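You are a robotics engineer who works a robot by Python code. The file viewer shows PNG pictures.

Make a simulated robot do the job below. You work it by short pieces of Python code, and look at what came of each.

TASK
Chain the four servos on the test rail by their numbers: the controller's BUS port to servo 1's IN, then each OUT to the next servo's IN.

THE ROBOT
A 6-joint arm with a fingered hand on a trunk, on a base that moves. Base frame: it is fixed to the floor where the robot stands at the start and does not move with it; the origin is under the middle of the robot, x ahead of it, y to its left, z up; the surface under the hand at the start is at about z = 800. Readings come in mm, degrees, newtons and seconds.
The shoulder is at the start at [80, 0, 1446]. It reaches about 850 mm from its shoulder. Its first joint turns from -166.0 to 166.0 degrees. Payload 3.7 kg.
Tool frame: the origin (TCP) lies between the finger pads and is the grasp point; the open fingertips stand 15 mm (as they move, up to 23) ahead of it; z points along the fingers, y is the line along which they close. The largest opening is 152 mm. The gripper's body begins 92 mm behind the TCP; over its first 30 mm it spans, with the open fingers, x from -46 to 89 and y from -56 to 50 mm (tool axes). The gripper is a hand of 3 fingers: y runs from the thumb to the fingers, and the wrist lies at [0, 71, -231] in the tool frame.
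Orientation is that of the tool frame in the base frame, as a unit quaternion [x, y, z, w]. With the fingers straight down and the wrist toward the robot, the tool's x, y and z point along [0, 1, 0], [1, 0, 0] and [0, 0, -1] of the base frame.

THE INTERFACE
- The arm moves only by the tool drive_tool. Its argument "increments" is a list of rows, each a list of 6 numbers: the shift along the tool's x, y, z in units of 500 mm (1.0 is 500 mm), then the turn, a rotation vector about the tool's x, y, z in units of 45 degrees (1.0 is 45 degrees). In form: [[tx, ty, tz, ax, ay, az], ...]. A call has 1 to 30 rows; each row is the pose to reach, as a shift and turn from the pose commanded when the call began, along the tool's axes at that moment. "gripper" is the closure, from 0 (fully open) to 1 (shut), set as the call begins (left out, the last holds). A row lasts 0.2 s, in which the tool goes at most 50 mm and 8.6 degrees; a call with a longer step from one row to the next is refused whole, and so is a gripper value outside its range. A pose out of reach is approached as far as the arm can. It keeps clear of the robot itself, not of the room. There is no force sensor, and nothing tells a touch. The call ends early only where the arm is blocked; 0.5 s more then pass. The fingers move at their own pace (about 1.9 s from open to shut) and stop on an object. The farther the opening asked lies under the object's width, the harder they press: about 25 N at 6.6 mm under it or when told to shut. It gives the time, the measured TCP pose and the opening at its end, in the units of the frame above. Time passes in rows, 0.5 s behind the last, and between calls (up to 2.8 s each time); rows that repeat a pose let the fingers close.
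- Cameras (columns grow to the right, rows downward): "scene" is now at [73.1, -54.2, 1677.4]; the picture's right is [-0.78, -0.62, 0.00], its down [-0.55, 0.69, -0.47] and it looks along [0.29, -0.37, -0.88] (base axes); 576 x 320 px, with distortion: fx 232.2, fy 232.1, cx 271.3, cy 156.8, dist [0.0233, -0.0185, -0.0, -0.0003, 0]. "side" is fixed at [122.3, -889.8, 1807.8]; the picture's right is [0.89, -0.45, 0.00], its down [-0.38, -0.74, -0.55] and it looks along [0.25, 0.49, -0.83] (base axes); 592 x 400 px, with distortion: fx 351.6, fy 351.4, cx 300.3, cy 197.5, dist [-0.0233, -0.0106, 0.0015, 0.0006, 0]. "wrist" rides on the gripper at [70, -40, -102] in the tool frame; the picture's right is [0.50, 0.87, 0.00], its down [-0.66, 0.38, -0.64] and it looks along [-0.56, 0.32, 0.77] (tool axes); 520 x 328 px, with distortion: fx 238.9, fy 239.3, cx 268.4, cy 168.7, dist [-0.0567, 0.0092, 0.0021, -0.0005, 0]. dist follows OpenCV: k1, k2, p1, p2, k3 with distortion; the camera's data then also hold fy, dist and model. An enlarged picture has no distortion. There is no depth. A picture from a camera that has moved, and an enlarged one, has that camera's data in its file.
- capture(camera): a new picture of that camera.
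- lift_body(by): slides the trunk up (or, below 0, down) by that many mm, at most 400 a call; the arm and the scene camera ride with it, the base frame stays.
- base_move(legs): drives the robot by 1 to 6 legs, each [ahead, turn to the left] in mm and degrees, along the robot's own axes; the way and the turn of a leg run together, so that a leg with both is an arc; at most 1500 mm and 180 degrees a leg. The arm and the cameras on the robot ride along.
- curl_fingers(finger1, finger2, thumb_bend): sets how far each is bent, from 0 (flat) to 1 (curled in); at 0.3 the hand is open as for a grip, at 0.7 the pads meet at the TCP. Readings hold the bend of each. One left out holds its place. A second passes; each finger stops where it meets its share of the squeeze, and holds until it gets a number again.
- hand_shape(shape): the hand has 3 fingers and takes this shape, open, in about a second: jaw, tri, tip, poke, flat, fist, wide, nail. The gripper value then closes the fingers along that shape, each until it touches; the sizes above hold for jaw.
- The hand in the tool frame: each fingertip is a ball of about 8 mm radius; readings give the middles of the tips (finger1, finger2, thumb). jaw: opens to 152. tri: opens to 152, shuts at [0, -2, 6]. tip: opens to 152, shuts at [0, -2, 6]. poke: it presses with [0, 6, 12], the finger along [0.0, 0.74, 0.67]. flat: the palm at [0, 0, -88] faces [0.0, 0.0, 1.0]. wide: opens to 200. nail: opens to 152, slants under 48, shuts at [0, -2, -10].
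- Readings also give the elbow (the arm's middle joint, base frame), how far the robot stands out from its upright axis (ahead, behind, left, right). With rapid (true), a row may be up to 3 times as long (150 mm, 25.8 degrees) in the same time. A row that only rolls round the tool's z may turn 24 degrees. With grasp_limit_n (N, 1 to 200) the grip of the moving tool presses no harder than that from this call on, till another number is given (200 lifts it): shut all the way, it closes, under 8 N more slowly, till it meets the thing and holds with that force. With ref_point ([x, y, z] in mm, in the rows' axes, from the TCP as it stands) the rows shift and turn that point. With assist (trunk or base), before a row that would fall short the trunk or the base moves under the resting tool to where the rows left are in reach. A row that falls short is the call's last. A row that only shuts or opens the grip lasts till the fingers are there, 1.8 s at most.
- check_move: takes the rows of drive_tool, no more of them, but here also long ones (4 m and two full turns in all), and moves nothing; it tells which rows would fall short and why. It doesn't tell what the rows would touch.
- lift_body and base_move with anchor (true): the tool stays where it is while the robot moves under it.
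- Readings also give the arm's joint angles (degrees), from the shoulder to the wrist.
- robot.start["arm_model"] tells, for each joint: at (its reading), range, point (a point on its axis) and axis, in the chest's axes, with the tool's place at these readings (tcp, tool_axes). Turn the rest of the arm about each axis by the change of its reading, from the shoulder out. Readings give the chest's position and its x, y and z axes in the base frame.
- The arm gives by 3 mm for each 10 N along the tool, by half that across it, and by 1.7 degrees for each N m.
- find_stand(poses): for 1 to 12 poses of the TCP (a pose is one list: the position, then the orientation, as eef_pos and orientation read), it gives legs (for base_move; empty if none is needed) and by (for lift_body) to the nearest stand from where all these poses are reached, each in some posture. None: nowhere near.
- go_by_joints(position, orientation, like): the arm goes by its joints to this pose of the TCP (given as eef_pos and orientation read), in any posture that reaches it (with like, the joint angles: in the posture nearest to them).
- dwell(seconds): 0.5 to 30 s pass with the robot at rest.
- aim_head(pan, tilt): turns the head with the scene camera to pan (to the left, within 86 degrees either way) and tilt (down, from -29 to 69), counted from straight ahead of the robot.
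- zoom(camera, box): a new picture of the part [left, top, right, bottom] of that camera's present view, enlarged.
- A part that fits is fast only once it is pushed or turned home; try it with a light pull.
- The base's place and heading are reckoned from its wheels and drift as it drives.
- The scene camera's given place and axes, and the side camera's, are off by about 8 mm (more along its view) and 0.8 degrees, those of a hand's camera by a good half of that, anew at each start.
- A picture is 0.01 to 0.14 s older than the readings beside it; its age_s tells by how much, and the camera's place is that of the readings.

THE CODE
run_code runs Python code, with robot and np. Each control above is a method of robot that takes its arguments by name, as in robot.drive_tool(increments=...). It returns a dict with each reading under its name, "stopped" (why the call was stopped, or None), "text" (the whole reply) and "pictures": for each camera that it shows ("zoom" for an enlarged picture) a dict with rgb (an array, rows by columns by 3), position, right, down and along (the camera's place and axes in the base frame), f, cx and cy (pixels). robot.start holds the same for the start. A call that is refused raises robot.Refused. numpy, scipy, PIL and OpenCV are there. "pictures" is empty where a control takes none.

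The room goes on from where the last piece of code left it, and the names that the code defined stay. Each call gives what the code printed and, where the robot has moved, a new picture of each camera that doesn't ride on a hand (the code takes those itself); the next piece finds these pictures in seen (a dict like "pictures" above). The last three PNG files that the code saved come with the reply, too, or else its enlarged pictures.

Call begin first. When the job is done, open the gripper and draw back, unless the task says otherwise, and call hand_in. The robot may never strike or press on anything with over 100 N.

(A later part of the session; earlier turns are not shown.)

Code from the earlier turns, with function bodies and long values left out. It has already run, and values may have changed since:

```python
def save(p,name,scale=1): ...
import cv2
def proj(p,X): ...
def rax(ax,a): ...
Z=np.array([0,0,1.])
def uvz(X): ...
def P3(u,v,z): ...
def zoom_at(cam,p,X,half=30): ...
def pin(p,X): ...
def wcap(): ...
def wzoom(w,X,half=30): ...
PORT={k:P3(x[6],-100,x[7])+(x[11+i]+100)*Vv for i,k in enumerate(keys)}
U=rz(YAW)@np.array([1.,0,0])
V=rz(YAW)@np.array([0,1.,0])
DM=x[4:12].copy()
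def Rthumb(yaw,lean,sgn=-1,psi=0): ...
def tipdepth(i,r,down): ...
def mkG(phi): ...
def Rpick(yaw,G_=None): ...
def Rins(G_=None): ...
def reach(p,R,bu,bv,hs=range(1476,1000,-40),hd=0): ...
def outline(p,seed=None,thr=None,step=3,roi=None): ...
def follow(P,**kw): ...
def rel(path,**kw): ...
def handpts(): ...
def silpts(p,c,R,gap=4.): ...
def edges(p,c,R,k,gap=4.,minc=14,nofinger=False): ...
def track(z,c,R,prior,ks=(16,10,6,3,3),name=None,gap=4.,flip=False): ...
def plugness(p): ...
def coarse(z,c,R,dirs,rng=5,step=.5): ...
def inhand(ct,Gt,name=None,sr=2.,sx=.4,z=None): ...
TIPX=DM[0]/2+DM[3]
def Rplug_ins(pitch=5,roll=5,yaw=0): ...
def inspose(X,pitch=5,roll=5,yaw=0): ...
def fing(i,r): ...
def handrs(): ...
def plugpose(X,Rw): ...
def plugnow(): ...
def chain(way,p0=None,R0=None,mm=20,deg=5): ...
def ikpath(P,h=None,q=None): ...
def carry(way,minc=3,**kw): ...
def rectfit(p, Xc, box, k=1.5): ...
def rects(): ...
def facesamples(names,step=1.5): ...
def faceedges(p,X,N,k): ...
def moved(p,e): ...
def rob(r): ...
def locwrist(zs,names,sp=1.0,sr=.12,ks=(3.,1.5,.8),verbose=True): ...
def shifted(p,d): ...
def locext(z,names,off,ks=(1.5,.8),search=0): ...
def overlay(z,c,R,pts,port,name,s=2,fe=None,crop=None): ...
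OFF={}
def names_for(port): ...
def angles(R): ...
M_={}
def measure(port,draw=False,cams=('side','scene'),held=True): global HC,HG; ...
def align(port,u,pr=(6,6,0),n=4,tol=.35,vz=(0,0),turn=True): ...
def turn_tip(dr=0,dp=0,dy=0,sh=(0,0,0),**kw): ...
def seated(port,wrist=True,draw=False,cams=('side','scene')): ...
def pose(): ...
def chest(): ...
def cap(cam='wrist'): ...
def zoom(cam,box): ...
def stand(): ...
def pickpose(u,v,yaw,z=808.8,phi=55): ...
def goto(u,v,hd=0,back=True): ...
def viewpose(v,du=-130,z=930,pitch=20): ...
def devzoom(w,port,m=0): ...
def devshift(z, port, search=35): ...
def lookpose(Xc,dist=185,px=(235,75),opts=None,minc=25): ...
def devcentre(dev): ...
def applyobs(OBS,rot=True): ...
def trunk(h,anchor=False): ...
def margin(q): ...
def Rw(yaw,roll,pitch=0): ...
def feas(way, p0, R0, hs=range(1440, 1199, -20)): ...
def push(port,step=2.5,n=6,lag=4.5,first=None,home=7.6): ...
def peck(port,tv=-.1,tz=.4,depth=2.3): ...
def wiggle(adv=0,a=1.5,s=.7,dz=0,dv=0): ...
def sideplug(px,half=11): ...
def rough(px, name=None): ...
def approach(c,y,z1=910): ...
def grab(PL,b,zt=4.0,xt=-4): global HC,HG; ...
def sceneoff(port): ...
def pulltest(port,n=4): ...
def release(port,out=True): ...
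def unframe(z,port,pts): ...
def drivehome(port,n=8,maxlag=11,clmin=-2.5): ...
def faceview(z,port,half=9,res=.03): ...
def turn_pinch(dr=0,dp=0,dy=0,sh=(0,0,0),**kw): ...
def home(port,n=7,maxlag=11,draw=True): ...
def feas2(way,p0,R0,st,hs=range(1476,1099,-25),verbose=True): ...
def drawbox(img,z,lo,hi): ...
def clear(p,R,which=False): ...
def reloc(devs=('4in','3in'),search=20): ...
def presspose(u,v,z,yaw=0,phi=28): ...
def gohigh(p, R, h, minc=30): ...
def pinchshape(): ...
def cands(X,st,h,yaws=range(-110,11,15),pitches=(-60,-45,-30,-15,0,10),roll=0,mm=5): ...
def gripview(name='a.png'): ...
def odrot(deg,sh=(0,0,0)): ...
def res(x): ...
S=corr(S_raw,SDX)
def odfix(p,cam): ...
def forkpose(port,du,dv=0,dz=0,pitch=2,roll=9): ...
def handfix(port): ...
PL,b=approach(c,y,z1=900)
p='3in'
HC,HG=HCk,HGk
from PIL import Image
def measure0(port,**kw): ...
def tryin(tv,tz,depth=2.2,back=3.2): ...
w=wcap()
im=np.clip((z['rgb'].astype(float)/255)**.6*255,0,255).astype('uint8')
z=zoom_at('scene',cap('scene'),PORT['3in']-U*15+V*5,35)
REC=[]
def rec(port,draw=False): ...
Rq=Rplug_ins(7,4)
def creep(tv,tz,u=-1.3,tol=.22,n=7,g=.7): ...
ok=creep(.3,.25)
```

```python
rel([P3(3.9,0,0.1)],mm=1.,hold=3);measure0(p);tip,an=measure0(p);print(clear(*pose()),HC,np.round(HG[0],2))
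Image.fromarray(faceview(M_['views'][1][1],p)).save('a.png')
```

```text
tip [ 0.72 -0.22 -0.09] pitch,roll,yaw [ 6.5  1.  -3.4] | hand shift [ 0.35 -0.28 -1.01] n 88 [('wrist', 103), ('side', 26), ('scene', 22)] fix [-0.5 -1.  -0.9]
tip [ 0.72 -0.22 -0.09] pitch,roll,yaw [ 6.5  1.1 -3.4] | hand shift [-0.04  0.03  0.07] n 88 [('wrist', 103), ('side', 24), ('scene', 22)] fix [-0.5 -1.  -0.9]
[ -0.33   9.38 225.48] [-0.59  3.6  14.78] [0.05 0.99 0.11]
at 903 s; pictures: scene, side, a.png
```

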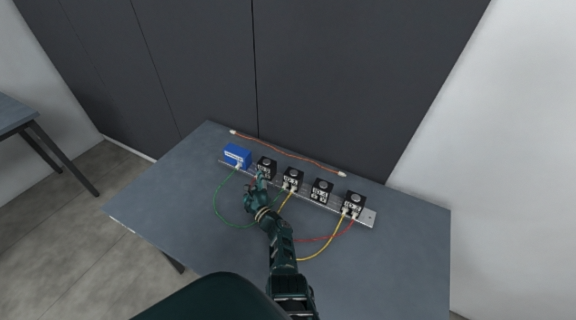

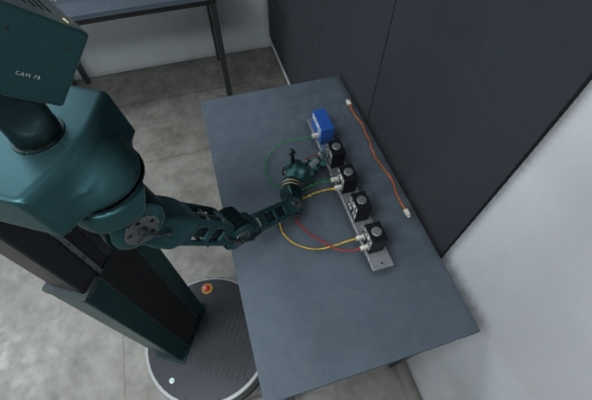

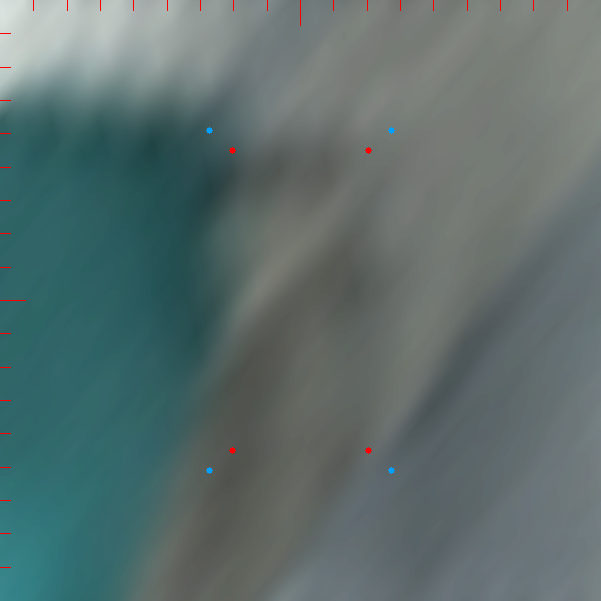

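```python
def st():
    tip,an=measure0(p);print('     ',clear(*pose()),HC,np.round(HG[:,0],3));return tip,an
rel([P3(-1.3,-.8,.3),P3(-1.3,-1.8,.3)],mm=1.,hold=3);st()
rel([P3(1.2,-.7,0)],mm=1.,hold=3);st()
```

```text
tip [ 0.63 -0.32  0.07] pitch,roll,yaw [ 6.5 -0.   3.4] | hand shift [ 0.03 -0.18  0.07] n 104 [('wrist', 93), ('side', 22), ('scene', 21)] fix [-1.2 -0.1 -1.2]
      [  0.44   8.27 224.37] [-0.56  3.42 14.85] [0.04 0.48 0.87]
tip [ 0.58 -0.34 -0.06] pitch,roll,yaw [ 7.7 -0.4  5.6] | hand shift [-0.12 -0.17 -0.24] n 102 [('wrist', 91), ('side', 21), ('scene', 25)] fix [-0.8 -1.6 -0.9]
      [ -0.03   7.98 224.08] [-0.68  3.25 14.6 ] [0.02 0.45 0.89]
at 905 s; pictures: scene, side, 3232_zoom.png, 3233_zoom.png, 3235_zoom.png
```

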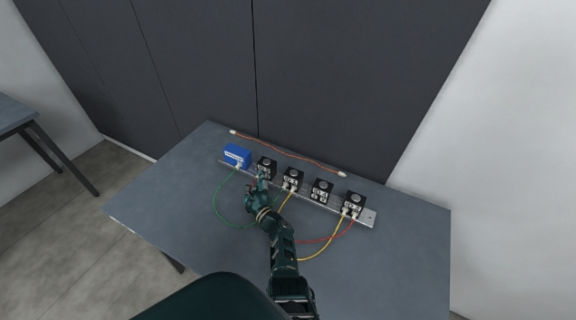

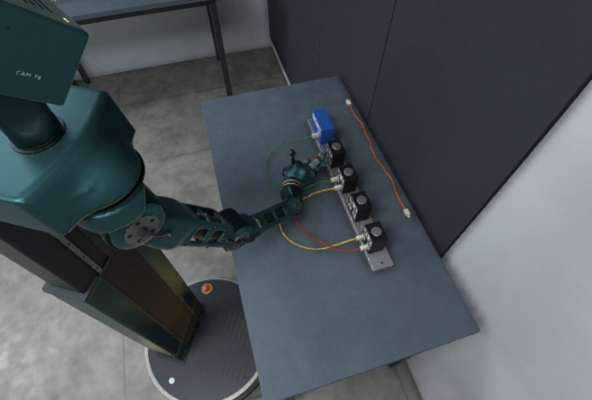

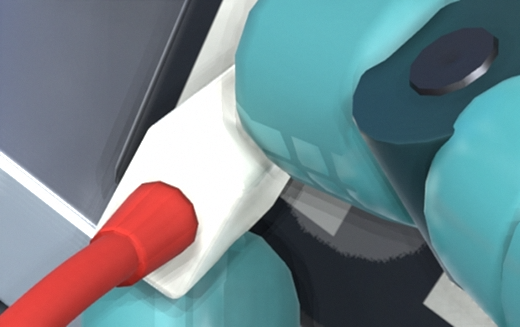

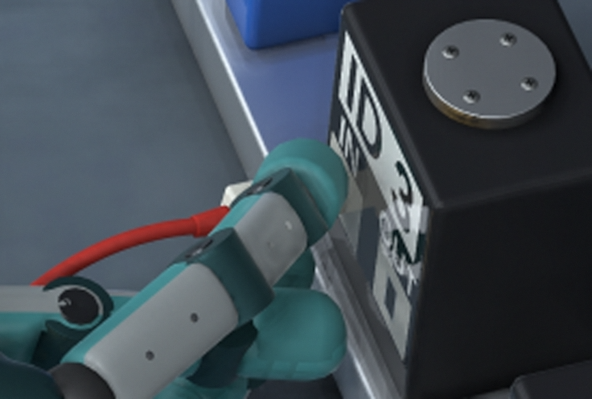

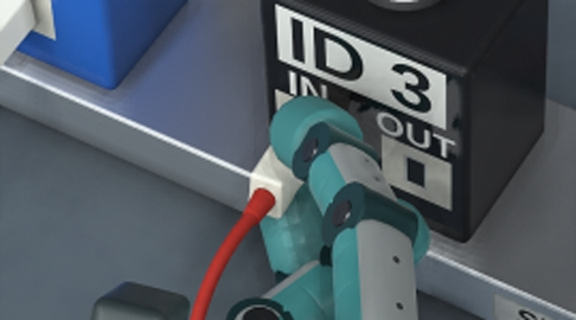

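```python
turn_pinch(0,-1,0,sh=(-.6,2.0,.8),hold=3);st()
turn_pinch(0,-1,0,sh=(0,0,.7),hold=3);st()
```

```text
tip [ 0.76 -0.25  0.46] pitch,roll,yaw [8.1 1.5 0.1] | hand shift [0.06 0.34 0.35] n 92 [('wrist', 93), ('side', 23), ('scene', 21)] fix [-0.3 -2.  -0.7]
      [ -0.96   9.67 225.77] [-0.62  3.58 14.95] [0.   0.54 0.84]
tip [ 0.64 -0.33  1.49] pitch,roll,yaw [7.  1.1 1.2] | hand shift [ 0.07 -0.15 -0.25] n 91 [('wrist', 93), ('side', 20), ('scene', 21)] fix [ 0.1 -1.6 -0.4]
      [ -0.94   9.75 225.85] [-0.55  3.43 14.7 ] [0.01 0.52 0.85]
at 907 s; pictures: scene, side, 3247_zoom.png, 3248_zoom.png, 3250_zoom.png
```

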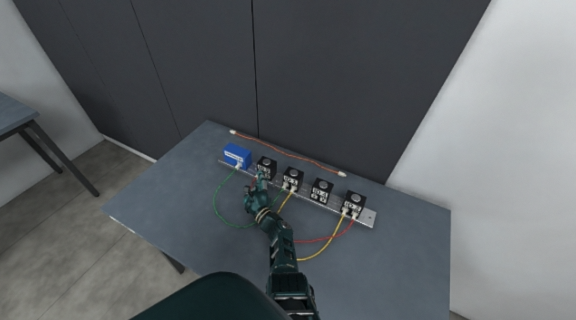

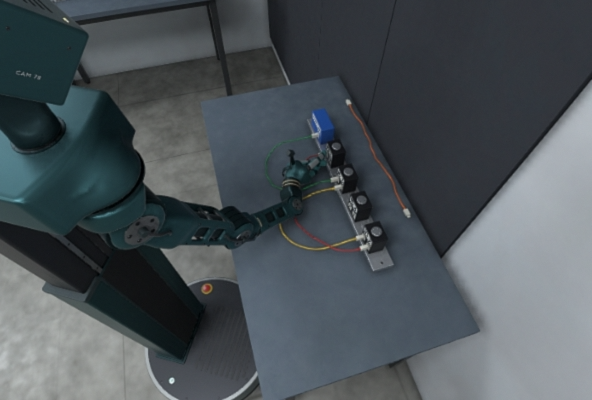

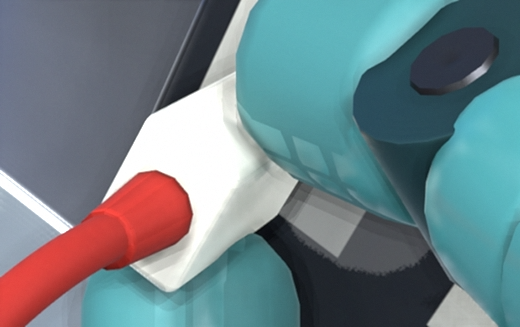

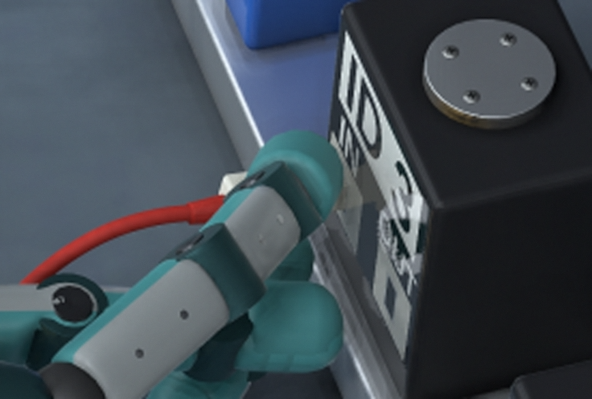

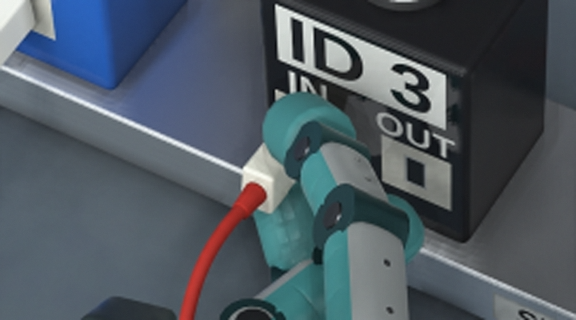

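```python
def faceview2(port,n=4,half=9):
    ims=[]
    for k in range(n):
        z=zoom_at('side',shifted(S,OFF['side']*S['f']),PORT[port]-U*12,30)
        if k==0: d,m=locext(z,names_for(port),OFF['side'],ks=(2.5,1.2,.8))
        ims.append(z['rgb'].astype(float))
    z=dict(z);z['rgb']=np.mean(ims,0).astype('uint8');z=shifted(z,d*z['f'])
    return z
zf=faceview2(p)
a=faceview(zf,p)
uv=pin(zf,PORT[p][None])[0].astype(int);cr=zf['rgb'][uv[1]-50:uv[1]+50,uv[0]-60:uv[0]+40].astype(float)
cr=cv2.resize(cr,None,fx=6,fy=6,interpolation=cv2.INTER_CUBIC);cr=np.clip((cr-50)*3,0,255).astype('uint8')
Image.fromarray(np.hstack([a[:600,:600],cr])).save('a.png')
```

```text
at 907 s; pictures: a.png
```

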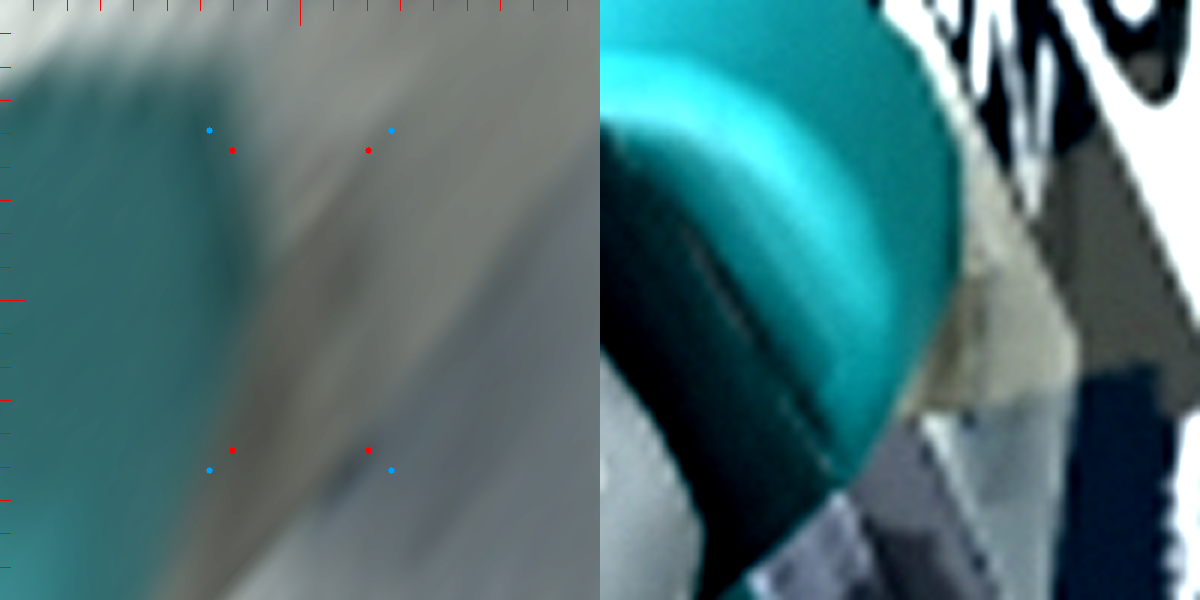

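```python
def wire(z,c,R,col,im,s):
    L,W,H=DM[:3]/2
    pts={(a,b,d):c+R@np.array([a*L,b*W,d*H]) for a in(-1,1) for b in(-1,1) for d in(-1,1)}
    for k,X in pts.items():
        for i in range(3):
            if k[i]<0:
                k2=list(k);k2[i]=1;uv=pin(z,np.array([X,pts[tuple(k2)]]))*s+(s-1)/2
                cv2.line(im,tuple(np.round(uv[0]).astype(int)),tuple(np.round(uv[1]).astype(int)),col,1)
z=M_['views'][0][1];s=2
im=cv2.resize(z['rgb'],None,fx=s,fy=s,interpolation=cv2.INTER_CUBIC).astype(float);im=np.clip((im/255)**3*255,0,255).astype('uint8').copy()
wire(z,M_['c'],M_['R'],(255,0,0),im,s);Image.fromarray(im).save('a.png')
z=M_['views'][2][1];s=3
im=cv2.resize(z['rgb'],None,fx=s,fy=s,interpolation=cv2.INTER_CUBIC).copy()
wire(z,M_['c'],M_['R'],(255,0,0),im,s);Image.fromarray(im[200:800,450:1250]).save('b.png')
```

```text
at 907 s; pictures: a.png, b.png
```

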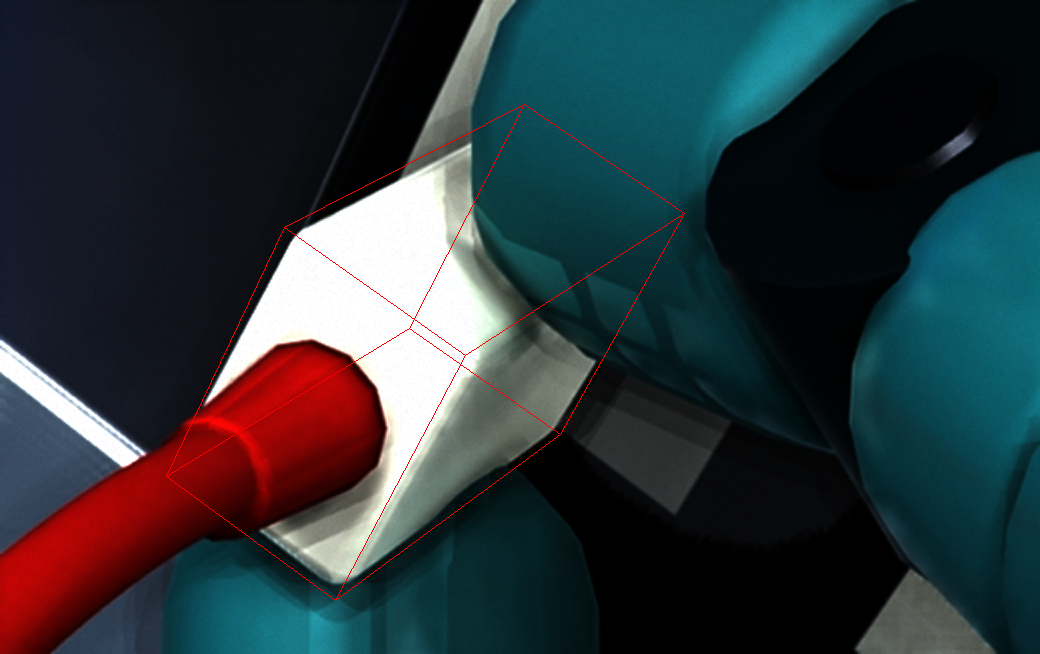

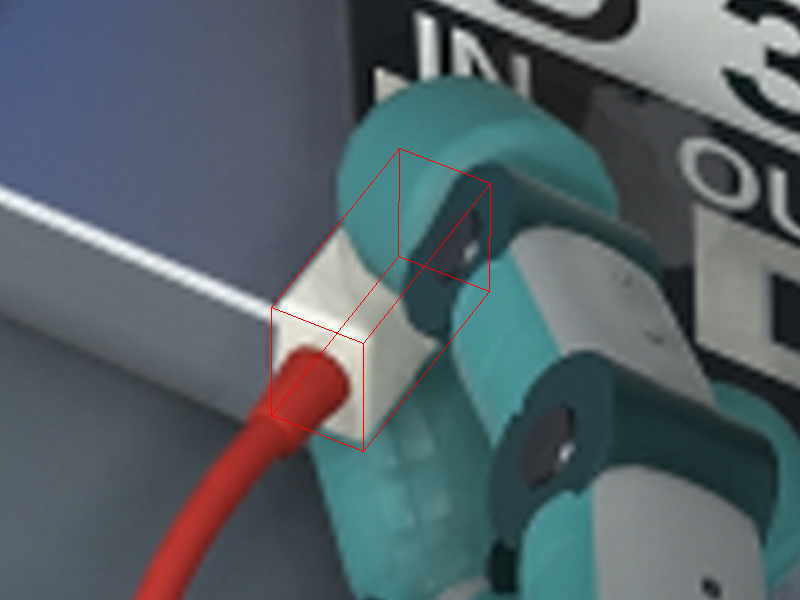

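```python
turn_tip(-1.6,0,0,sh=(.5,.3,-1.),hold=3);tip,an=st()
if tip[0]<1.6: turn_tip(-1.6,0,0,sh=(.4,0,-np.clip(tip[2]-.3,-.6,.8)),hold=3);tip,an=st()
if tip[0]<1.6: turn_tip(-1.6,0,0,sh=(0,0,-np.clip(tip[2]-.3,-.6,.8)),hold=3);tip,an=st()
```

```text
tip [ 0.65 -0.18  1.07] pitch,roll,yaw [6.5 2.3 1.1] | hand shift [-0.01 -0.07 -0.14] n 91 [('wrist', 93), ('side', 25), ('scene', 20)] fix [-0.6 -1.4 -0.9]
      [ -0.38   9.58 225.68] [-0.56  3.36 14.56] [0.02 0.52 0.85]
tip [ 0.85 -0.11  0.64] pitch,roll,yaw [6.  3.  1.2] | hand shift [-0.14 -0.06 -0.19] n 92 [('wrist', 92), ('side', 27), ('scene', 21)] fix [ 0.2 -1.1 -0.2]
      [  0.07   9.76 225.86] [-0.7   3.29 14.38] [0.02 0.51 0.86]
tip [ 1.12 -0.09  0.7 ] pitch,roll,yaw [ 5.3  5.4 -0.8] | hand shift [0.01 0.1  0.15] n 91 [('wrist', 91), ('side', 30), ('scene', 22)] fix [-0.3 -1.6 -1.4]
      [  2.81   9.01 225.11] [-0.69  3.39 14.52] [0.04 0.54 0.84]
at 910 s; pictures: scene, side, 3273_zoom.png, 3274_zoom.png, 3276_zoom.png
```

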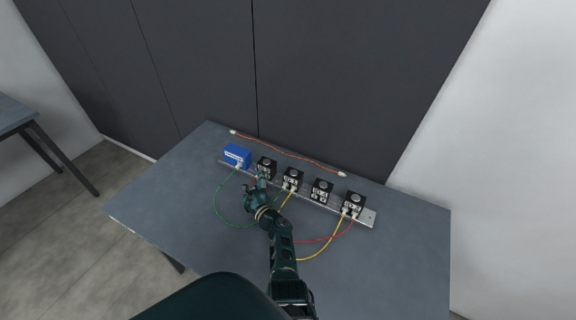

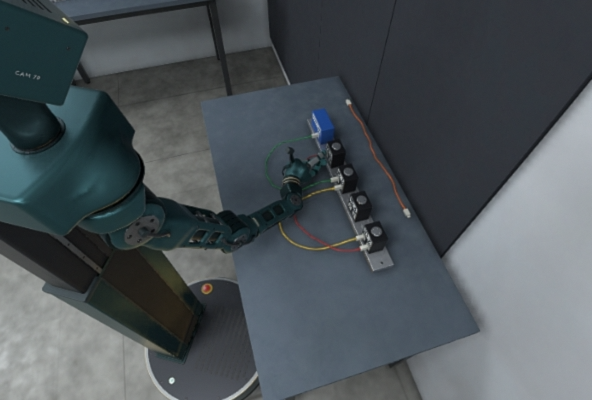

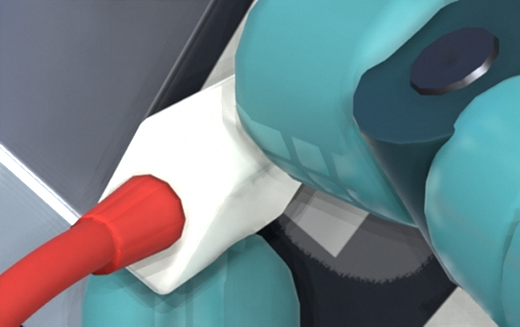

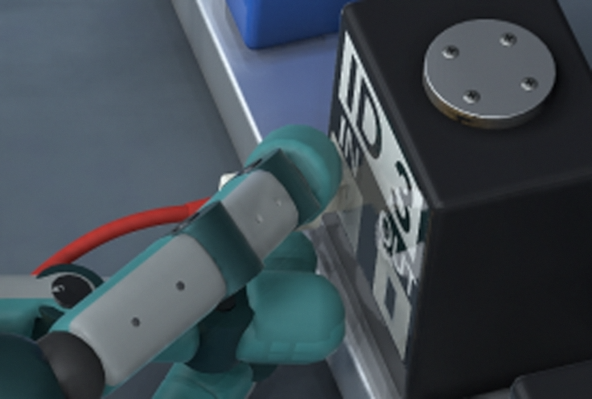

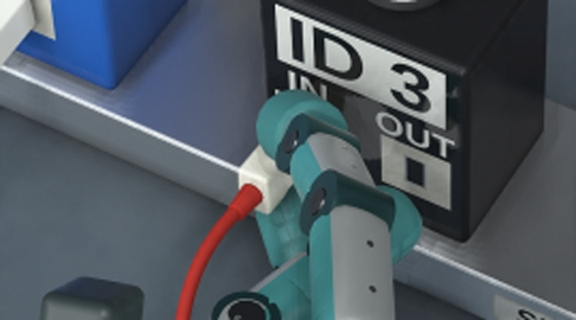

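```python
rel([P3(-4.2,0,0)],mm=1.5);st()
tip=align(p,-2.5,pr=(6.5,2.5,0),n=1,tol=.3,vz=(1.,.2));print(clear(*pose()))
ok=creep(1.0,.15,u=-2.,tol=.28,n=6,g=.55);print(ok,clear(*pose()))
tip,an=measure0(p)
rel([P3(2.2-tip[0],0,0)],mm=1.,hold=3);st()
Image.fromarray(faceview(M_['views'][1][1],p)).save('a.png')
```

```text
tip [-1.36  0.59  0.11] pitch,roll,yaw [3.9 5.6 0.3] | hand shift [-0.22  0.23  0.74] n 88 [('wrist', 103), ('side', 38), ('scene', 21)] fix [-0.8 -2.2 -1.3]
      [  1.38  11.72 228.3 ] [-0.91  3.62 15.26] [0.06 0.52 0.85]
tip [-1.35  0.61  0.11] pitch,roll,yaw [3.9 5.7 0.3] | hand shift [-0.03  0.01  0.04] n 88 [('wrist', 102), ('side', 38), ('scene', 21)] fix [-0.8 -2.2 -1.3]
tip [-2.81  1.99  0.41] pitch,roll,yaw [6.3 2.4 0.6] | hand shift [ 0.07 -0.06 -0.15] n 91 [('wrist', 105), ('side', 35), ('scene', 20)] fix [-0.8 -1.8 -0.9]
[  2.14  12.41 228.51]
tip [-2.82  1.99  0.4 ] pitch,roll,yaw [6.4 2.4 0.6] | hand shift [-0.    0.   -0.01] n 91 [('wrist', 105), ('side', 35), ('scene', 20)] fix [-0.8 -1.8 -0.9]
tip [-2.01  1.29  0.42] pitch,roll,yaw [5.8 2.5 0.7] | hand shift [-0.11  0.08  0.23] n 89 [('wrist', 106), ('side', 43), ('scene', 19)] fix [-0.8 -1.6 -0.8]
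tip [-2.06  1.29  0.4 ] pitch,roll,yaw [5.8 2.5 0.7] | hand shift [ 0.01 -0.   -0.01] n 90 [('wrist', 105), ('side', 42), ('scene', 19)] fix [-0.8 -1.6 -0.8]
tip [-2.03  1.32  0.39] pitch,roll,yaw [5.7 2.6 0.7] | hand shift [-0.05  0.02  0.08] n 90 [('wrist', 106), ('side', 41), ('scene', 19)] fix [-0.8 -1.6 -0.7]
tip [-1.62  0.47  0.28] pitch,roll,yaw [6.1 2.3 0.7] | hand shift [ 0.16 -0.09 -0.27] n 94 [('wrist', 103), ('side', 46), ('scene', 19)] fix [-0.2 -2.  -1.2]
tip [-2.33  0.09  0.09] pitch,roll,yaw [5.9 2.5 0.5] | hand shift [-0.06  0.05  0.12] n 103 [('wrist', 104), ('side', 41), ('scene', 19)] fix [-0.6 -2.2 -0.5]
False [  2.39  11.87 227.97]
tip [-2.88  1.28  0.64] pitch,roll,yaw [6.2 2.4 0.6] | hand shift [ 0.04 -0.04 -0.12] n 90 [('wrist', 104), ('side', 40), ('scene', 20)] fix [-0.8 -1.9 -1.4]
tip [ 1.22 -0.26  0.44] pitch,roll,yaw [6.9 2.1 0.5] | hand shift [ 0.22 -0.36 -1.1 ] n 90 [('wrist', 96), ('side', 25), ('scene', 21)] fix [-0.1 -1.1 -1. ]
      [  3.03   8.68 224.78] [-0.65  3.23 14.09] [0.05 0.52 0.85]
at 920 s; pictures: scene, side, a.png
```

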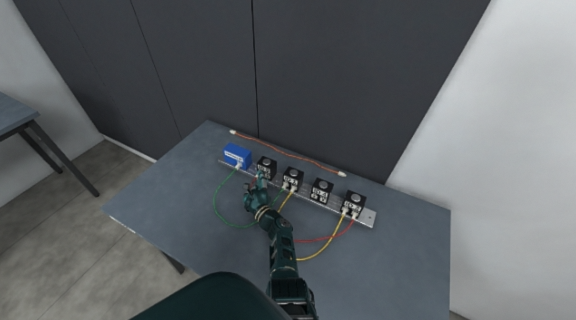

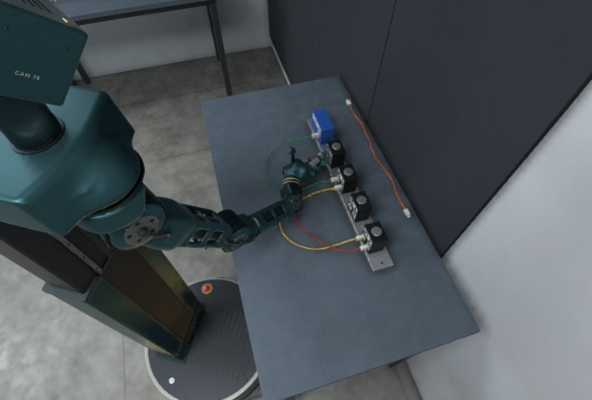

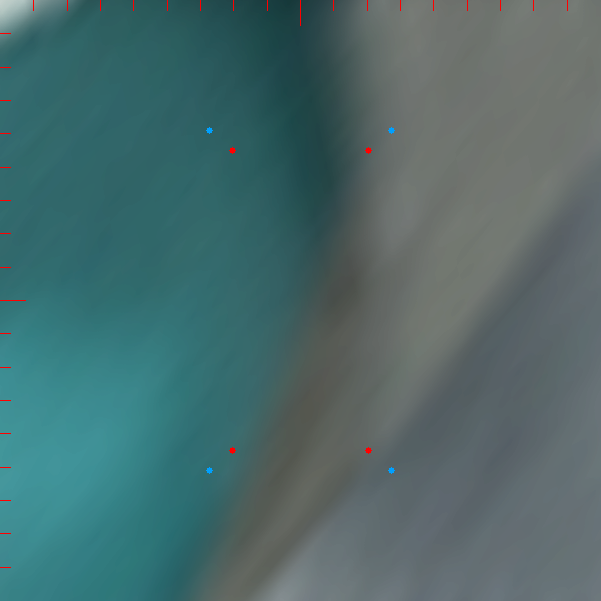

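```python
def st():
    tip,an=measure0(p);print('     ',clear(*pose()),HC,'in-grip pitch,yaw,roll',np.round(np.degrees([HG[0,0],np.arctan2(HG[1,0],HG[2,0]),HG[0,2]]),1));return tip,an
def stepto(roll,pitch,du=0,dp=0):
    tip=M_['tip'];an=angles(M_['R'])
    dz=np.clip(-(an[0]-pitch)*.35,-.9,.9);dv=np.clip(an[2]*.3,-.8,.8)
    turn_tip(np.clip(an[1]-roll,-1.7,1.7),0,0,sh=(du,dv,dz),hold=3) if not dp else turn_pinch(np.clip(an[1]-roll,-1.7,1.7),dp,0,sh=(du,dv,dz),hold=3)
    return st()
tip,an=st()
for rl,pt in [(3.3,5),(4.6,4),(6,3.5)]:
    tip,an=stepto(rl,pt,.2)
    if tip[0]>2: break
```

```text
tip [ 1.21 -0.25  0.42] pitch,roll,yaw [7.  2.1 0.5] | hand shift [ 0.02 -0.02 -0.04] n 91 [('wrist', 95), ('side', 22), ('scene', 21)] fix [-0.  -1.1 -1. ]
      [  3.03   8.68 224.78] [-0.64  3.21 14.05] in-grip pitch,yaw,roll [ 2.7 31.3  6.3]
tip [ 1.28 -0.1  -0.04] pitch,roll,yaw [ 6.5  2.9 -0.3] | hand shift [-0.06 -0.04 -0.04] n 93 [('wrist', 96), ('side', 26), ('scene', 22)] fix [-0.4 -1.6 -1.7]
      [  3.03   8.45 224.55] [-0.7   3.17 14.01] in-grip pitch,yaw,roll [ 3.3 32.   6.3]
tip [ 1.3  -0.15  0.03] pitch,roll,yaw [6.  3.5 0.7] | hand shift [0.18 0.03 0.12] n 94 [('wrist', 92), ('side', 23), ('scene', 22)] fix [-0.1 -1.5 -1.7]
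      [  4.18   7.98 224.08] [-0.52  3.2  14.14] in-grip pitch,yaw,roll [ 3.7 30.8  5. ]
tip [ 1.32 -0.2  -0.01] pitch,roll,yaw [4.9 4.2 1.7] | hand shift [-0.1  -0.08 -0.05] n 91 [('wrist', 92), ('side', 18), ('scene', 21)] fix [-0.2 -0.9 -1.3]
      [  4.77   7.97 224.07] [-0.62  3.12 14.09] in-grip pitch,yaw,roll [ 4.7 29.7  4.4]
at 923 s; pictures: scene, side, 3377_zoom.png, 3378_zoom.png, 3380_zoom.png
```

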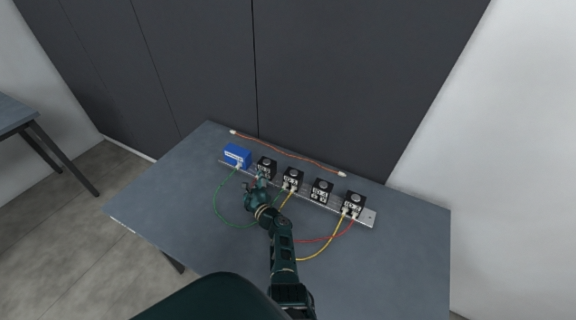

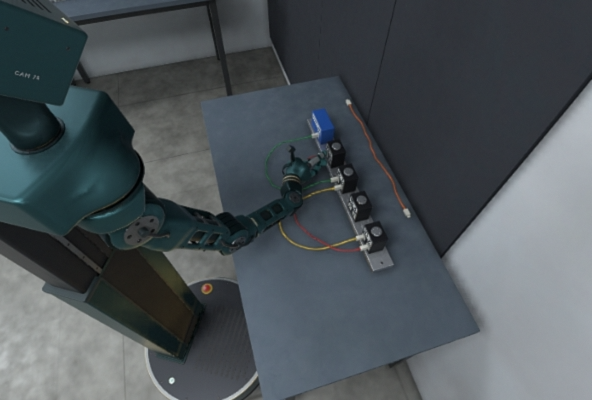

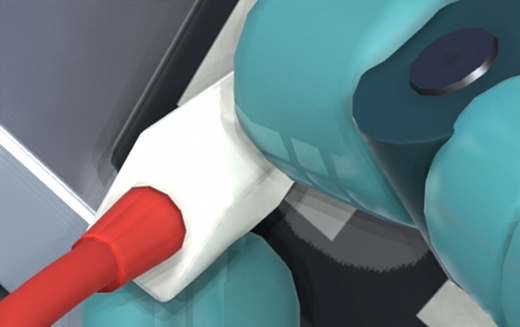

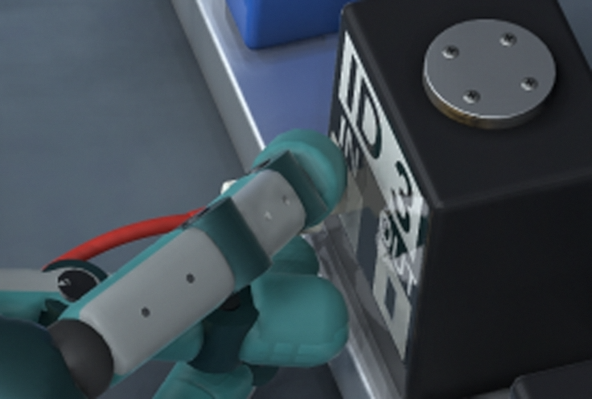

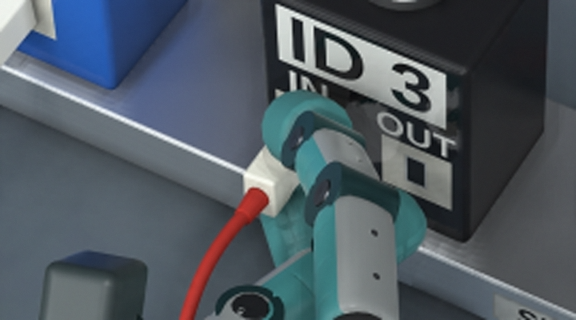

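```python
turn_tip(2.3,-1,0,sh=(-.8,.5,.2),hold=3);tip,an=st()
turn_tip(2.0,-1,0,sh=(0,np.clip(an[2]*.3,-.8,.8),.2),hold=3);tip,an=st()
wiggle(adv=1.0,a=1.2,s=.6);tip,an=st()
```

```text
tip [ 1.07 -0.16 -0.25] pitch,roll,yaw [4.2 3.  1.5] | hand shift [-0.1  -0.04 -0.17] n 95 [('wrist', 95), ('side', 24), ('scene', 22)] fix [-1.1 -1.  -0.9]
      [  1.39   7.45 223.55] [-0.72  3.08 13.91] in-grip pitch,yaw,roll [ 4.6 29.7  5.3]
tip [ 1.02 -0.15  0.31] pitch,roll,yaw [ 1.8  2.4 -0.7] | hand shift [ 0.08  0.08 -0.29] n 99 [('wrist', 101), ('side', 22), ('scene', 21)] fix [-0.7 -1.6 -1.1]
      [ -0.65   8.45 224.55] [-0.64  3.16 13.62] in-grip pitch,yaw,roll [ 6.  32.   6.1]
tip [ 1.09 -0.22  0.49] pitch,roll,yaw [ 1.7  1.4 -1.7] | hand shift [ 0.06 -0.05 -0.14] n 96 [('wrist', 103), ('side', 22), ('scene', 24)] fix [-0.8 -2.1 -1.4]
      [ -0.68   8.29 224.39] [-0.58  3.11 13.48] in-grip pitch,yaw,roll [ 6.3 33.   5.3]
at 928 s; pictures: scene, side, 3399_zoom.png, 3400_zoom.png, 3402_zoom.png
```

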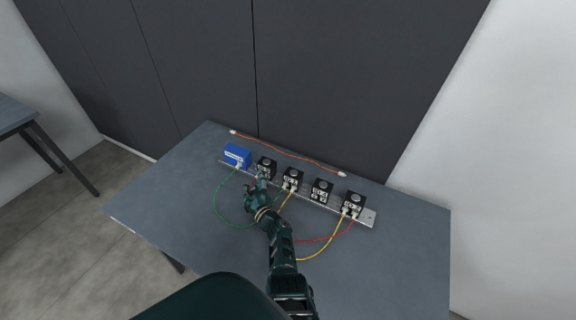

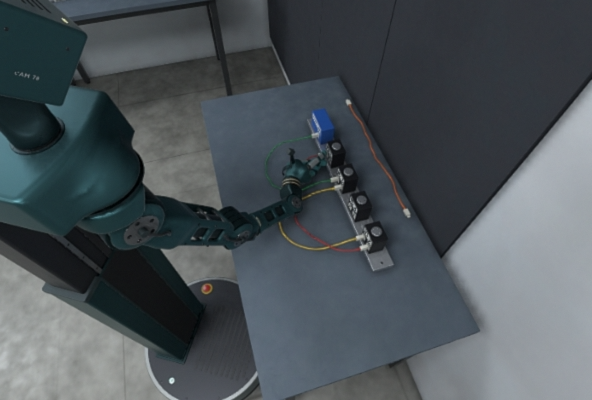

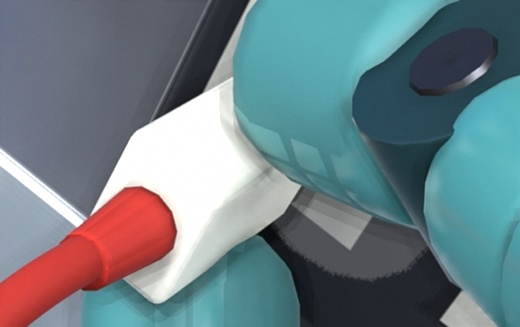

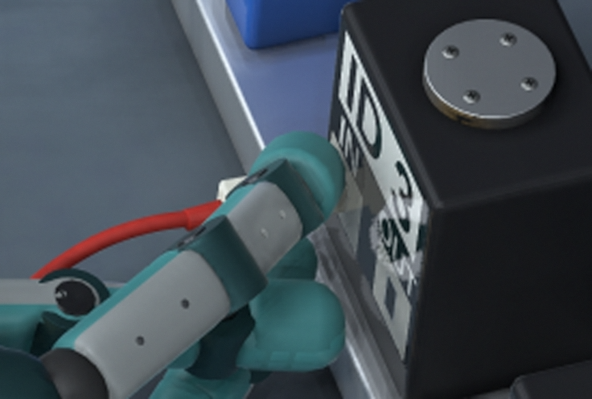

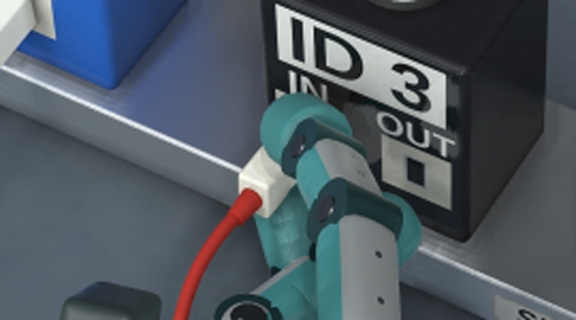

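```python
def pulse(dv=0,dz=0,back=1.6,adv=0,dr=0,dp=0):
    c,Rq=plugnow();T=c+Rq[:,0]*TIPX;arm=T-pose()[0];dR=rax(V,dp)@rax(U,dr);o=-(dR@arm-arm)
    a=(P3(-back,0,0),np.eye(3));b=(P3(-back,dv,dz)+o,dR);c_=(P3(adv,dv,dz)+o,dR)
    rel([a,a,b,b,b,c_],mm=1.,hold=3);return st()
for k in range(3):
    tip,an=pulse(np.clip(an[2]*.25,-.6,.6),.6)
    if tip[0]>2: break
```

```text
tip [ 1.11 -0.21  0.52] pitch,roll,yaw [ 2.2  1.5 -1.6] | hand shift [-0.12 -0.03  0.16] n 95 [('wrist', 101), ('side', 24), ('scene', 23)] fix [-0.8 -2.2 -1.3]
      [ -0.5    8.32 224.42] [-0.69  3.07 13.63] in-grip pitch,yaw,roll [ 5.9 32.9  5.4]
tip [ 0.96 -0.2   0.39] pitch,roll,yaw [ 1.4  1.4 -0.6] | hand shift [0.   0.01 0.02] n 100 [('wrist', 101), ('side', 22), ('scene', 22)] fix [-0.9 -2.2 -1.3]
      [ -0.9    8.46 224.56] [-0.69  3.08 13.65] in-grip pitch,yaw,roll [ 6.7 31.9  5.4]
tip [ 1.1  -0.25  0.46] pitch,roll,yaw [2.5 1.3 0.3] | hand shift [ 0.01 -0.15 -0.12] n 97 [('wrist', 100), ('side', 25), ('scene', 25)] fix [-0.6 -1.7 -1.1]
      [ -0.9    8.46 224.56] [-0.69  2.94 13.53] in-grip pitch,yaw,roll [ 5.5 31.   5.5]
at 935 s; pictures: scene, side, 3421_zoom.png, 3422_zoom.png, 3424_zoom.png
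```

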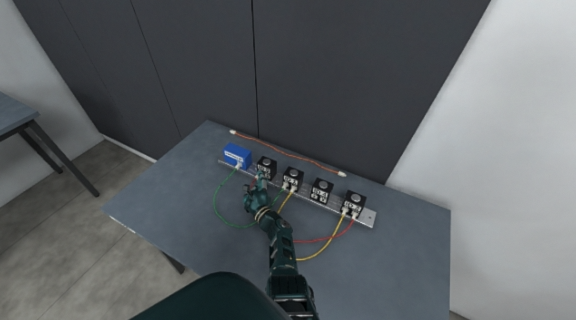

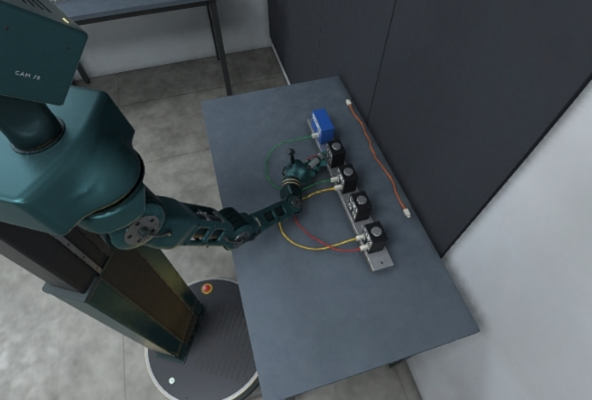

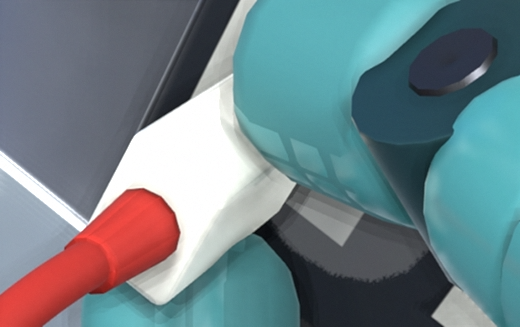

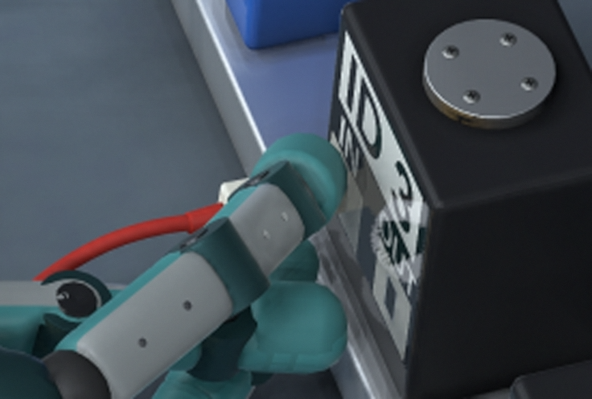

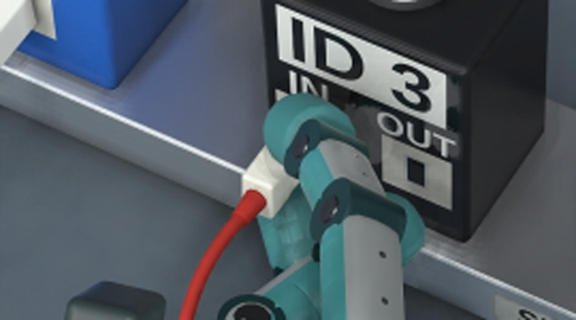

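```python
print(uvz(pose()[0]),uvz(M_['tool'][0]))
for k in range(2):
    tip,an=pulse(0,1.1);print(uvz(pose()[0]),uvz(M_['tool'][0]))
    if tip[0]>2: break
```

```text
[ 586.73 -100.97  849.1 ] [ 586.48 -103.55  847.34]
tip [ 1.15 -0.27  0.65] pitch,roll,yaw [ 3.5  1.7 -1.2] | hand shift [ 0.13  0.07 -0.15] n 92 [('wrist', 102), ('side', 23), ('scene', 22)] fix [-0.4 -1.3 -1.3]
      [ -0.5    7.81 223.91] [-0.56  3.01 13.38] in-grip pitch,yaw,roll [ 4.7 32.7  5.7]
[ 587.38 -100.64  849.5 ] [ 586.63 -102.89  847.75]
tip [ 1.31 -0.3   0.98] pitch,roll,yaw [ 6.7  2.4 -1.8] | hand shift [0.21 0.   0.  ] n 90 [('wrist', 98), ('side', 22), ('scene', 21)] fix [-1.1 -1.9 -1.2]
      [  1.81   7.65 223.75] [-0.35  3.01 13.39] in-grip pitch,yaw,roll [ 1.6 33.4  6.3]
[ 587.52 -100.3   851.7 ] [ 586.86 -102.72  848.98]
at 940 s; pictures: scene, side, 3436_zoom.png, 3437_zoom.png, 3439_zoom.png
```

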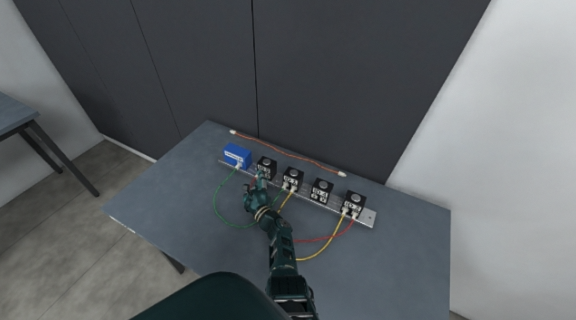

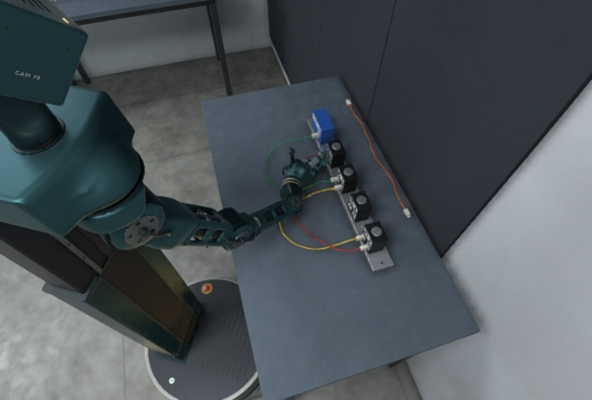

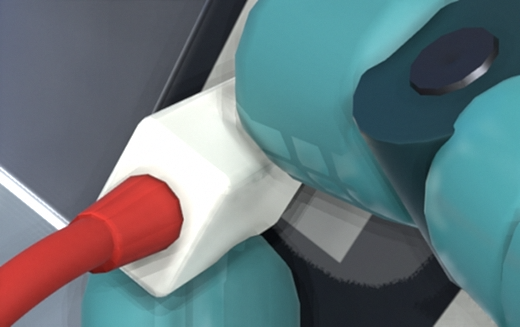

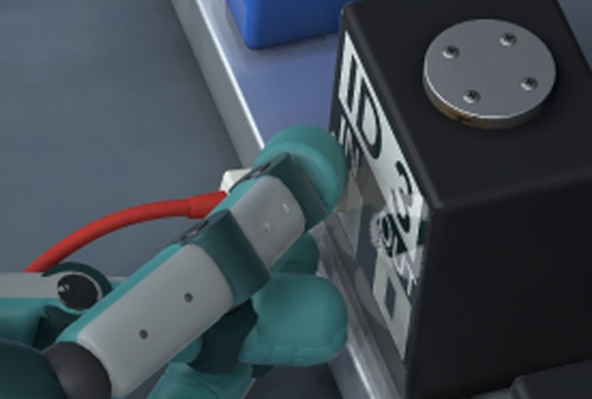

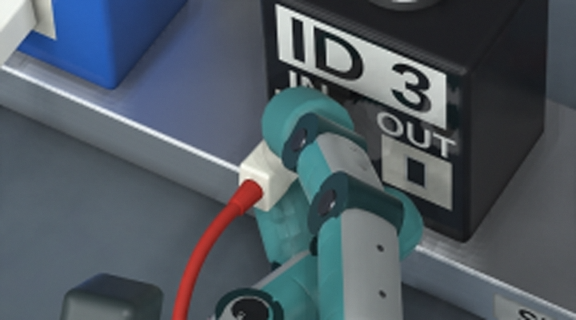

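```python
def avgzoom(cam,box,n=5):
    return np.mean([zoom(cam,box)['rgb'].astype(float) for k in range(n)],0)
a=avgzoom('side',[407-14,213-10,407+14,213+10]);print(a.shape)
a=np.clip((a-60)*1.5,0,255).astype('uint8');Image.fromarray(cv2.resize(a,None,fx=1.5,fy=1.5,interpolation=cv2.INTER_CUBIC)).save('a.png')
w=wcap();save(w,'c.png')
pz=cap('scene');uv=proj(pz,PORT['4in']-V*17)[0]
b=avgzoom('scene',[uv[0]-14,uv[1]-8,uv[0]+14,uv[1]+8]);Image.fromarray(cv2.resize(np.clip(b*1.3,0,255).astype('uint8'),None,fx=1.5,fy=1.5,interpolation=cv2.INTER_CUBIC)).save('b.png')
```

```text
(399, 592, 3)
Traceback (most recent call last):
  File "code239", line 7, in <module>
    b=avgzoom('scene',[uv[0]-14,uv[1]-8,uv[0]+14,uv[1]+8]);Image.fromarray(cv2.resize(np.clip(b*1.3,0,255).astype('uint8'),None,fx=1.5,fy=1.5,interpolation=cv2.INTER_CUBIC)).save('b.png')
                       ~~^^^
IndexError: invalid index to scalar variable.
at 940 s; pictures: a.png, c.png
```

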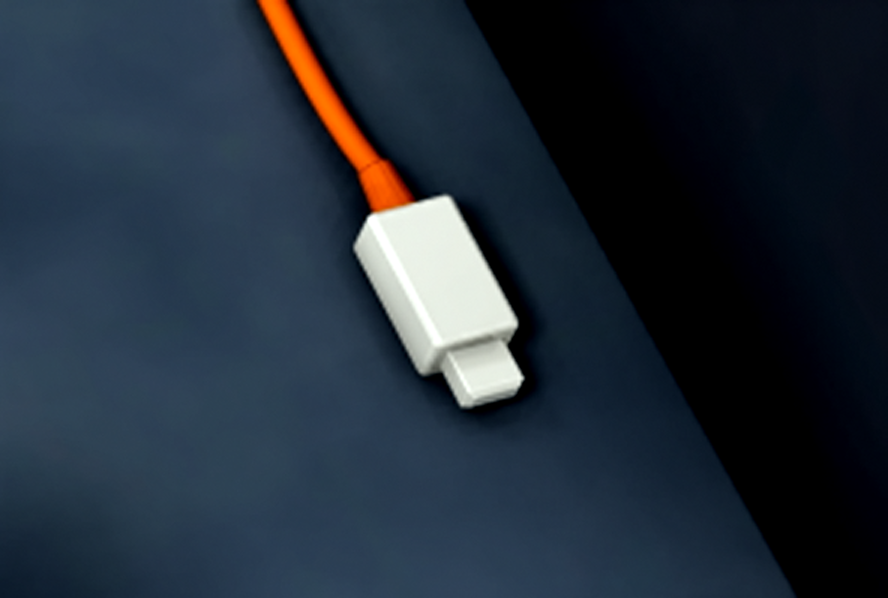

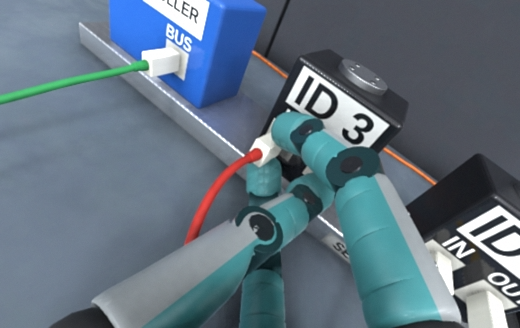

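```python
rel([P3(-5.5,0,-.5)],mm=1.5);st()
tip=align(p,-2.5,pr=(5.5,1.2,0),n=1,tol=.3,vz=(-.8,.4));print(clear(*pose()))
ok=creep(-.8,.4,u=-2.,tol=.3,n=6,g=.5);print(ok,clear(*pose()))
tip,an=measure0(p)
rel([P3(2.4-tip[0],0,0)],mm=1.,hold=3);tip,an=st()
Image.fromarray(faceview(M_['views'][1][1],p)).save('a.png')
```

```text
tip [-1.08  0.4   0.37] pitch,roll,yaw [ 5.8  1.9 -0.4] | hand shift [-0.28  0.31  0.96] n 92 [('wrist', 101), ('side', 42), ('scene', 21)] fix [-0.2 -1.6 -0.5]
      [ -0.22  11.38 227.48] [-0.63  3.32 14.35] in-grip pitch,yaw,roll [ 2.4 31.9  6. ]
tip [-1.06  0.4   0.39] pitch,roll,yaw [ 5.7  1.9 -0.4] | hand shift [-0.02  0.01  0.03] n 92 [('wrist', 103), ('side', 42), ('scene', 21)] fix [-0.2 -1.6 -0.5]
tip [-2.52 -1.46  0.98] pitch,roll,yaw [ 5.8  2.  -0.4] | hand shift [ 0.03 -0.02 -0.04] n 100 [('wrist', 98), ('side', 42), ('scene', 20)] fix [-0.9 -1.3 -1.5]
[  1.23  11.79 227.89]
tip [-2.49 -1.45  0.98] pitch,roll,yaw [ 5.7  2.1 -0.4] | hand shift [-0.03  0.01  0.05] n 99 [('wrist', 98), ('side', 42), ('scene', 20)] fix [-0.9 -1.3 -1.5]
tip [-2.72 -0.27  0.96] pitch,roll,yaw [ 5.5  2.  -0.1] | hand shift [ 0.03 -0.03 -0.08] n 95 [('wrist', 104), ('side', 43), ('scene', 21)] fix [-0.7 -1.6 -1.2]
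tip [-2.75 -0.33  0.85] pitch,roll,yaw [ 5.6  2.  -0.1] | hand shift [ 0.05 -0.03 -0.09] n 97 [('wrist', 104), ('side', 42), ('scene', 20)] fix [-0.7 -1.7 -1.2]
tip [-1.39 -0.61  0.75] pitch,roll,yaw [ 5.8  1.9 -0.1] | hand shift [-0.02  0.01  0.01] n 96 [('wrist', 97), ('side', 43), ('scene', 22)] fix [-0.4 -1.5 -1.5]
tip [-1.8  -0.82 -0.21] pitch,roll,yaw [ 5.6  2.1 -0.2] | hand shift [-0.06  0.05  0.15] n 109 [('wrist', 99), ('side', 42), ('scene', 21)] fix [-0.3 -1.2 -0.3]
tip [-3.04 -1.36 -0.31] pitch,roll,yaw [ 5.8  2.  -0.3] | hand shift [ 0.01 -0.01 -0.03] n 113 [('wrist', 101), ('side', 39), ('scene', 22)] fix [-0.7 -1.7 -0.6]
False [ -0.42  11.39 227.68]
tip [-2.   -0.72 -0.34] pitch,roll,yaw [ 5.6  2.  -0.1] | hand shift [-0.01  0.01  0.02] n 114 [('wrist', 100), ('side', 42), ('scene', 21)] fix [-0.5 -1.6 -0.7]
tip [ 0.7  -0.29  1.11] pitch,roll,yaw [6.2 1.3 1.6] | hand shift [ 0.26 -0.33 -1.  ] n 93 [('wrist', 93), ('side', 20), ('scene', 23)] fix [-0.9 -1.9 -1. ]
      [  0.48   7.23 223.33] [-0.38  3.   13.36] in-grip pitch,yaw,roll [ 1.8 30.   5.7]
at 949 s; pictures: scene, side, a.png
```

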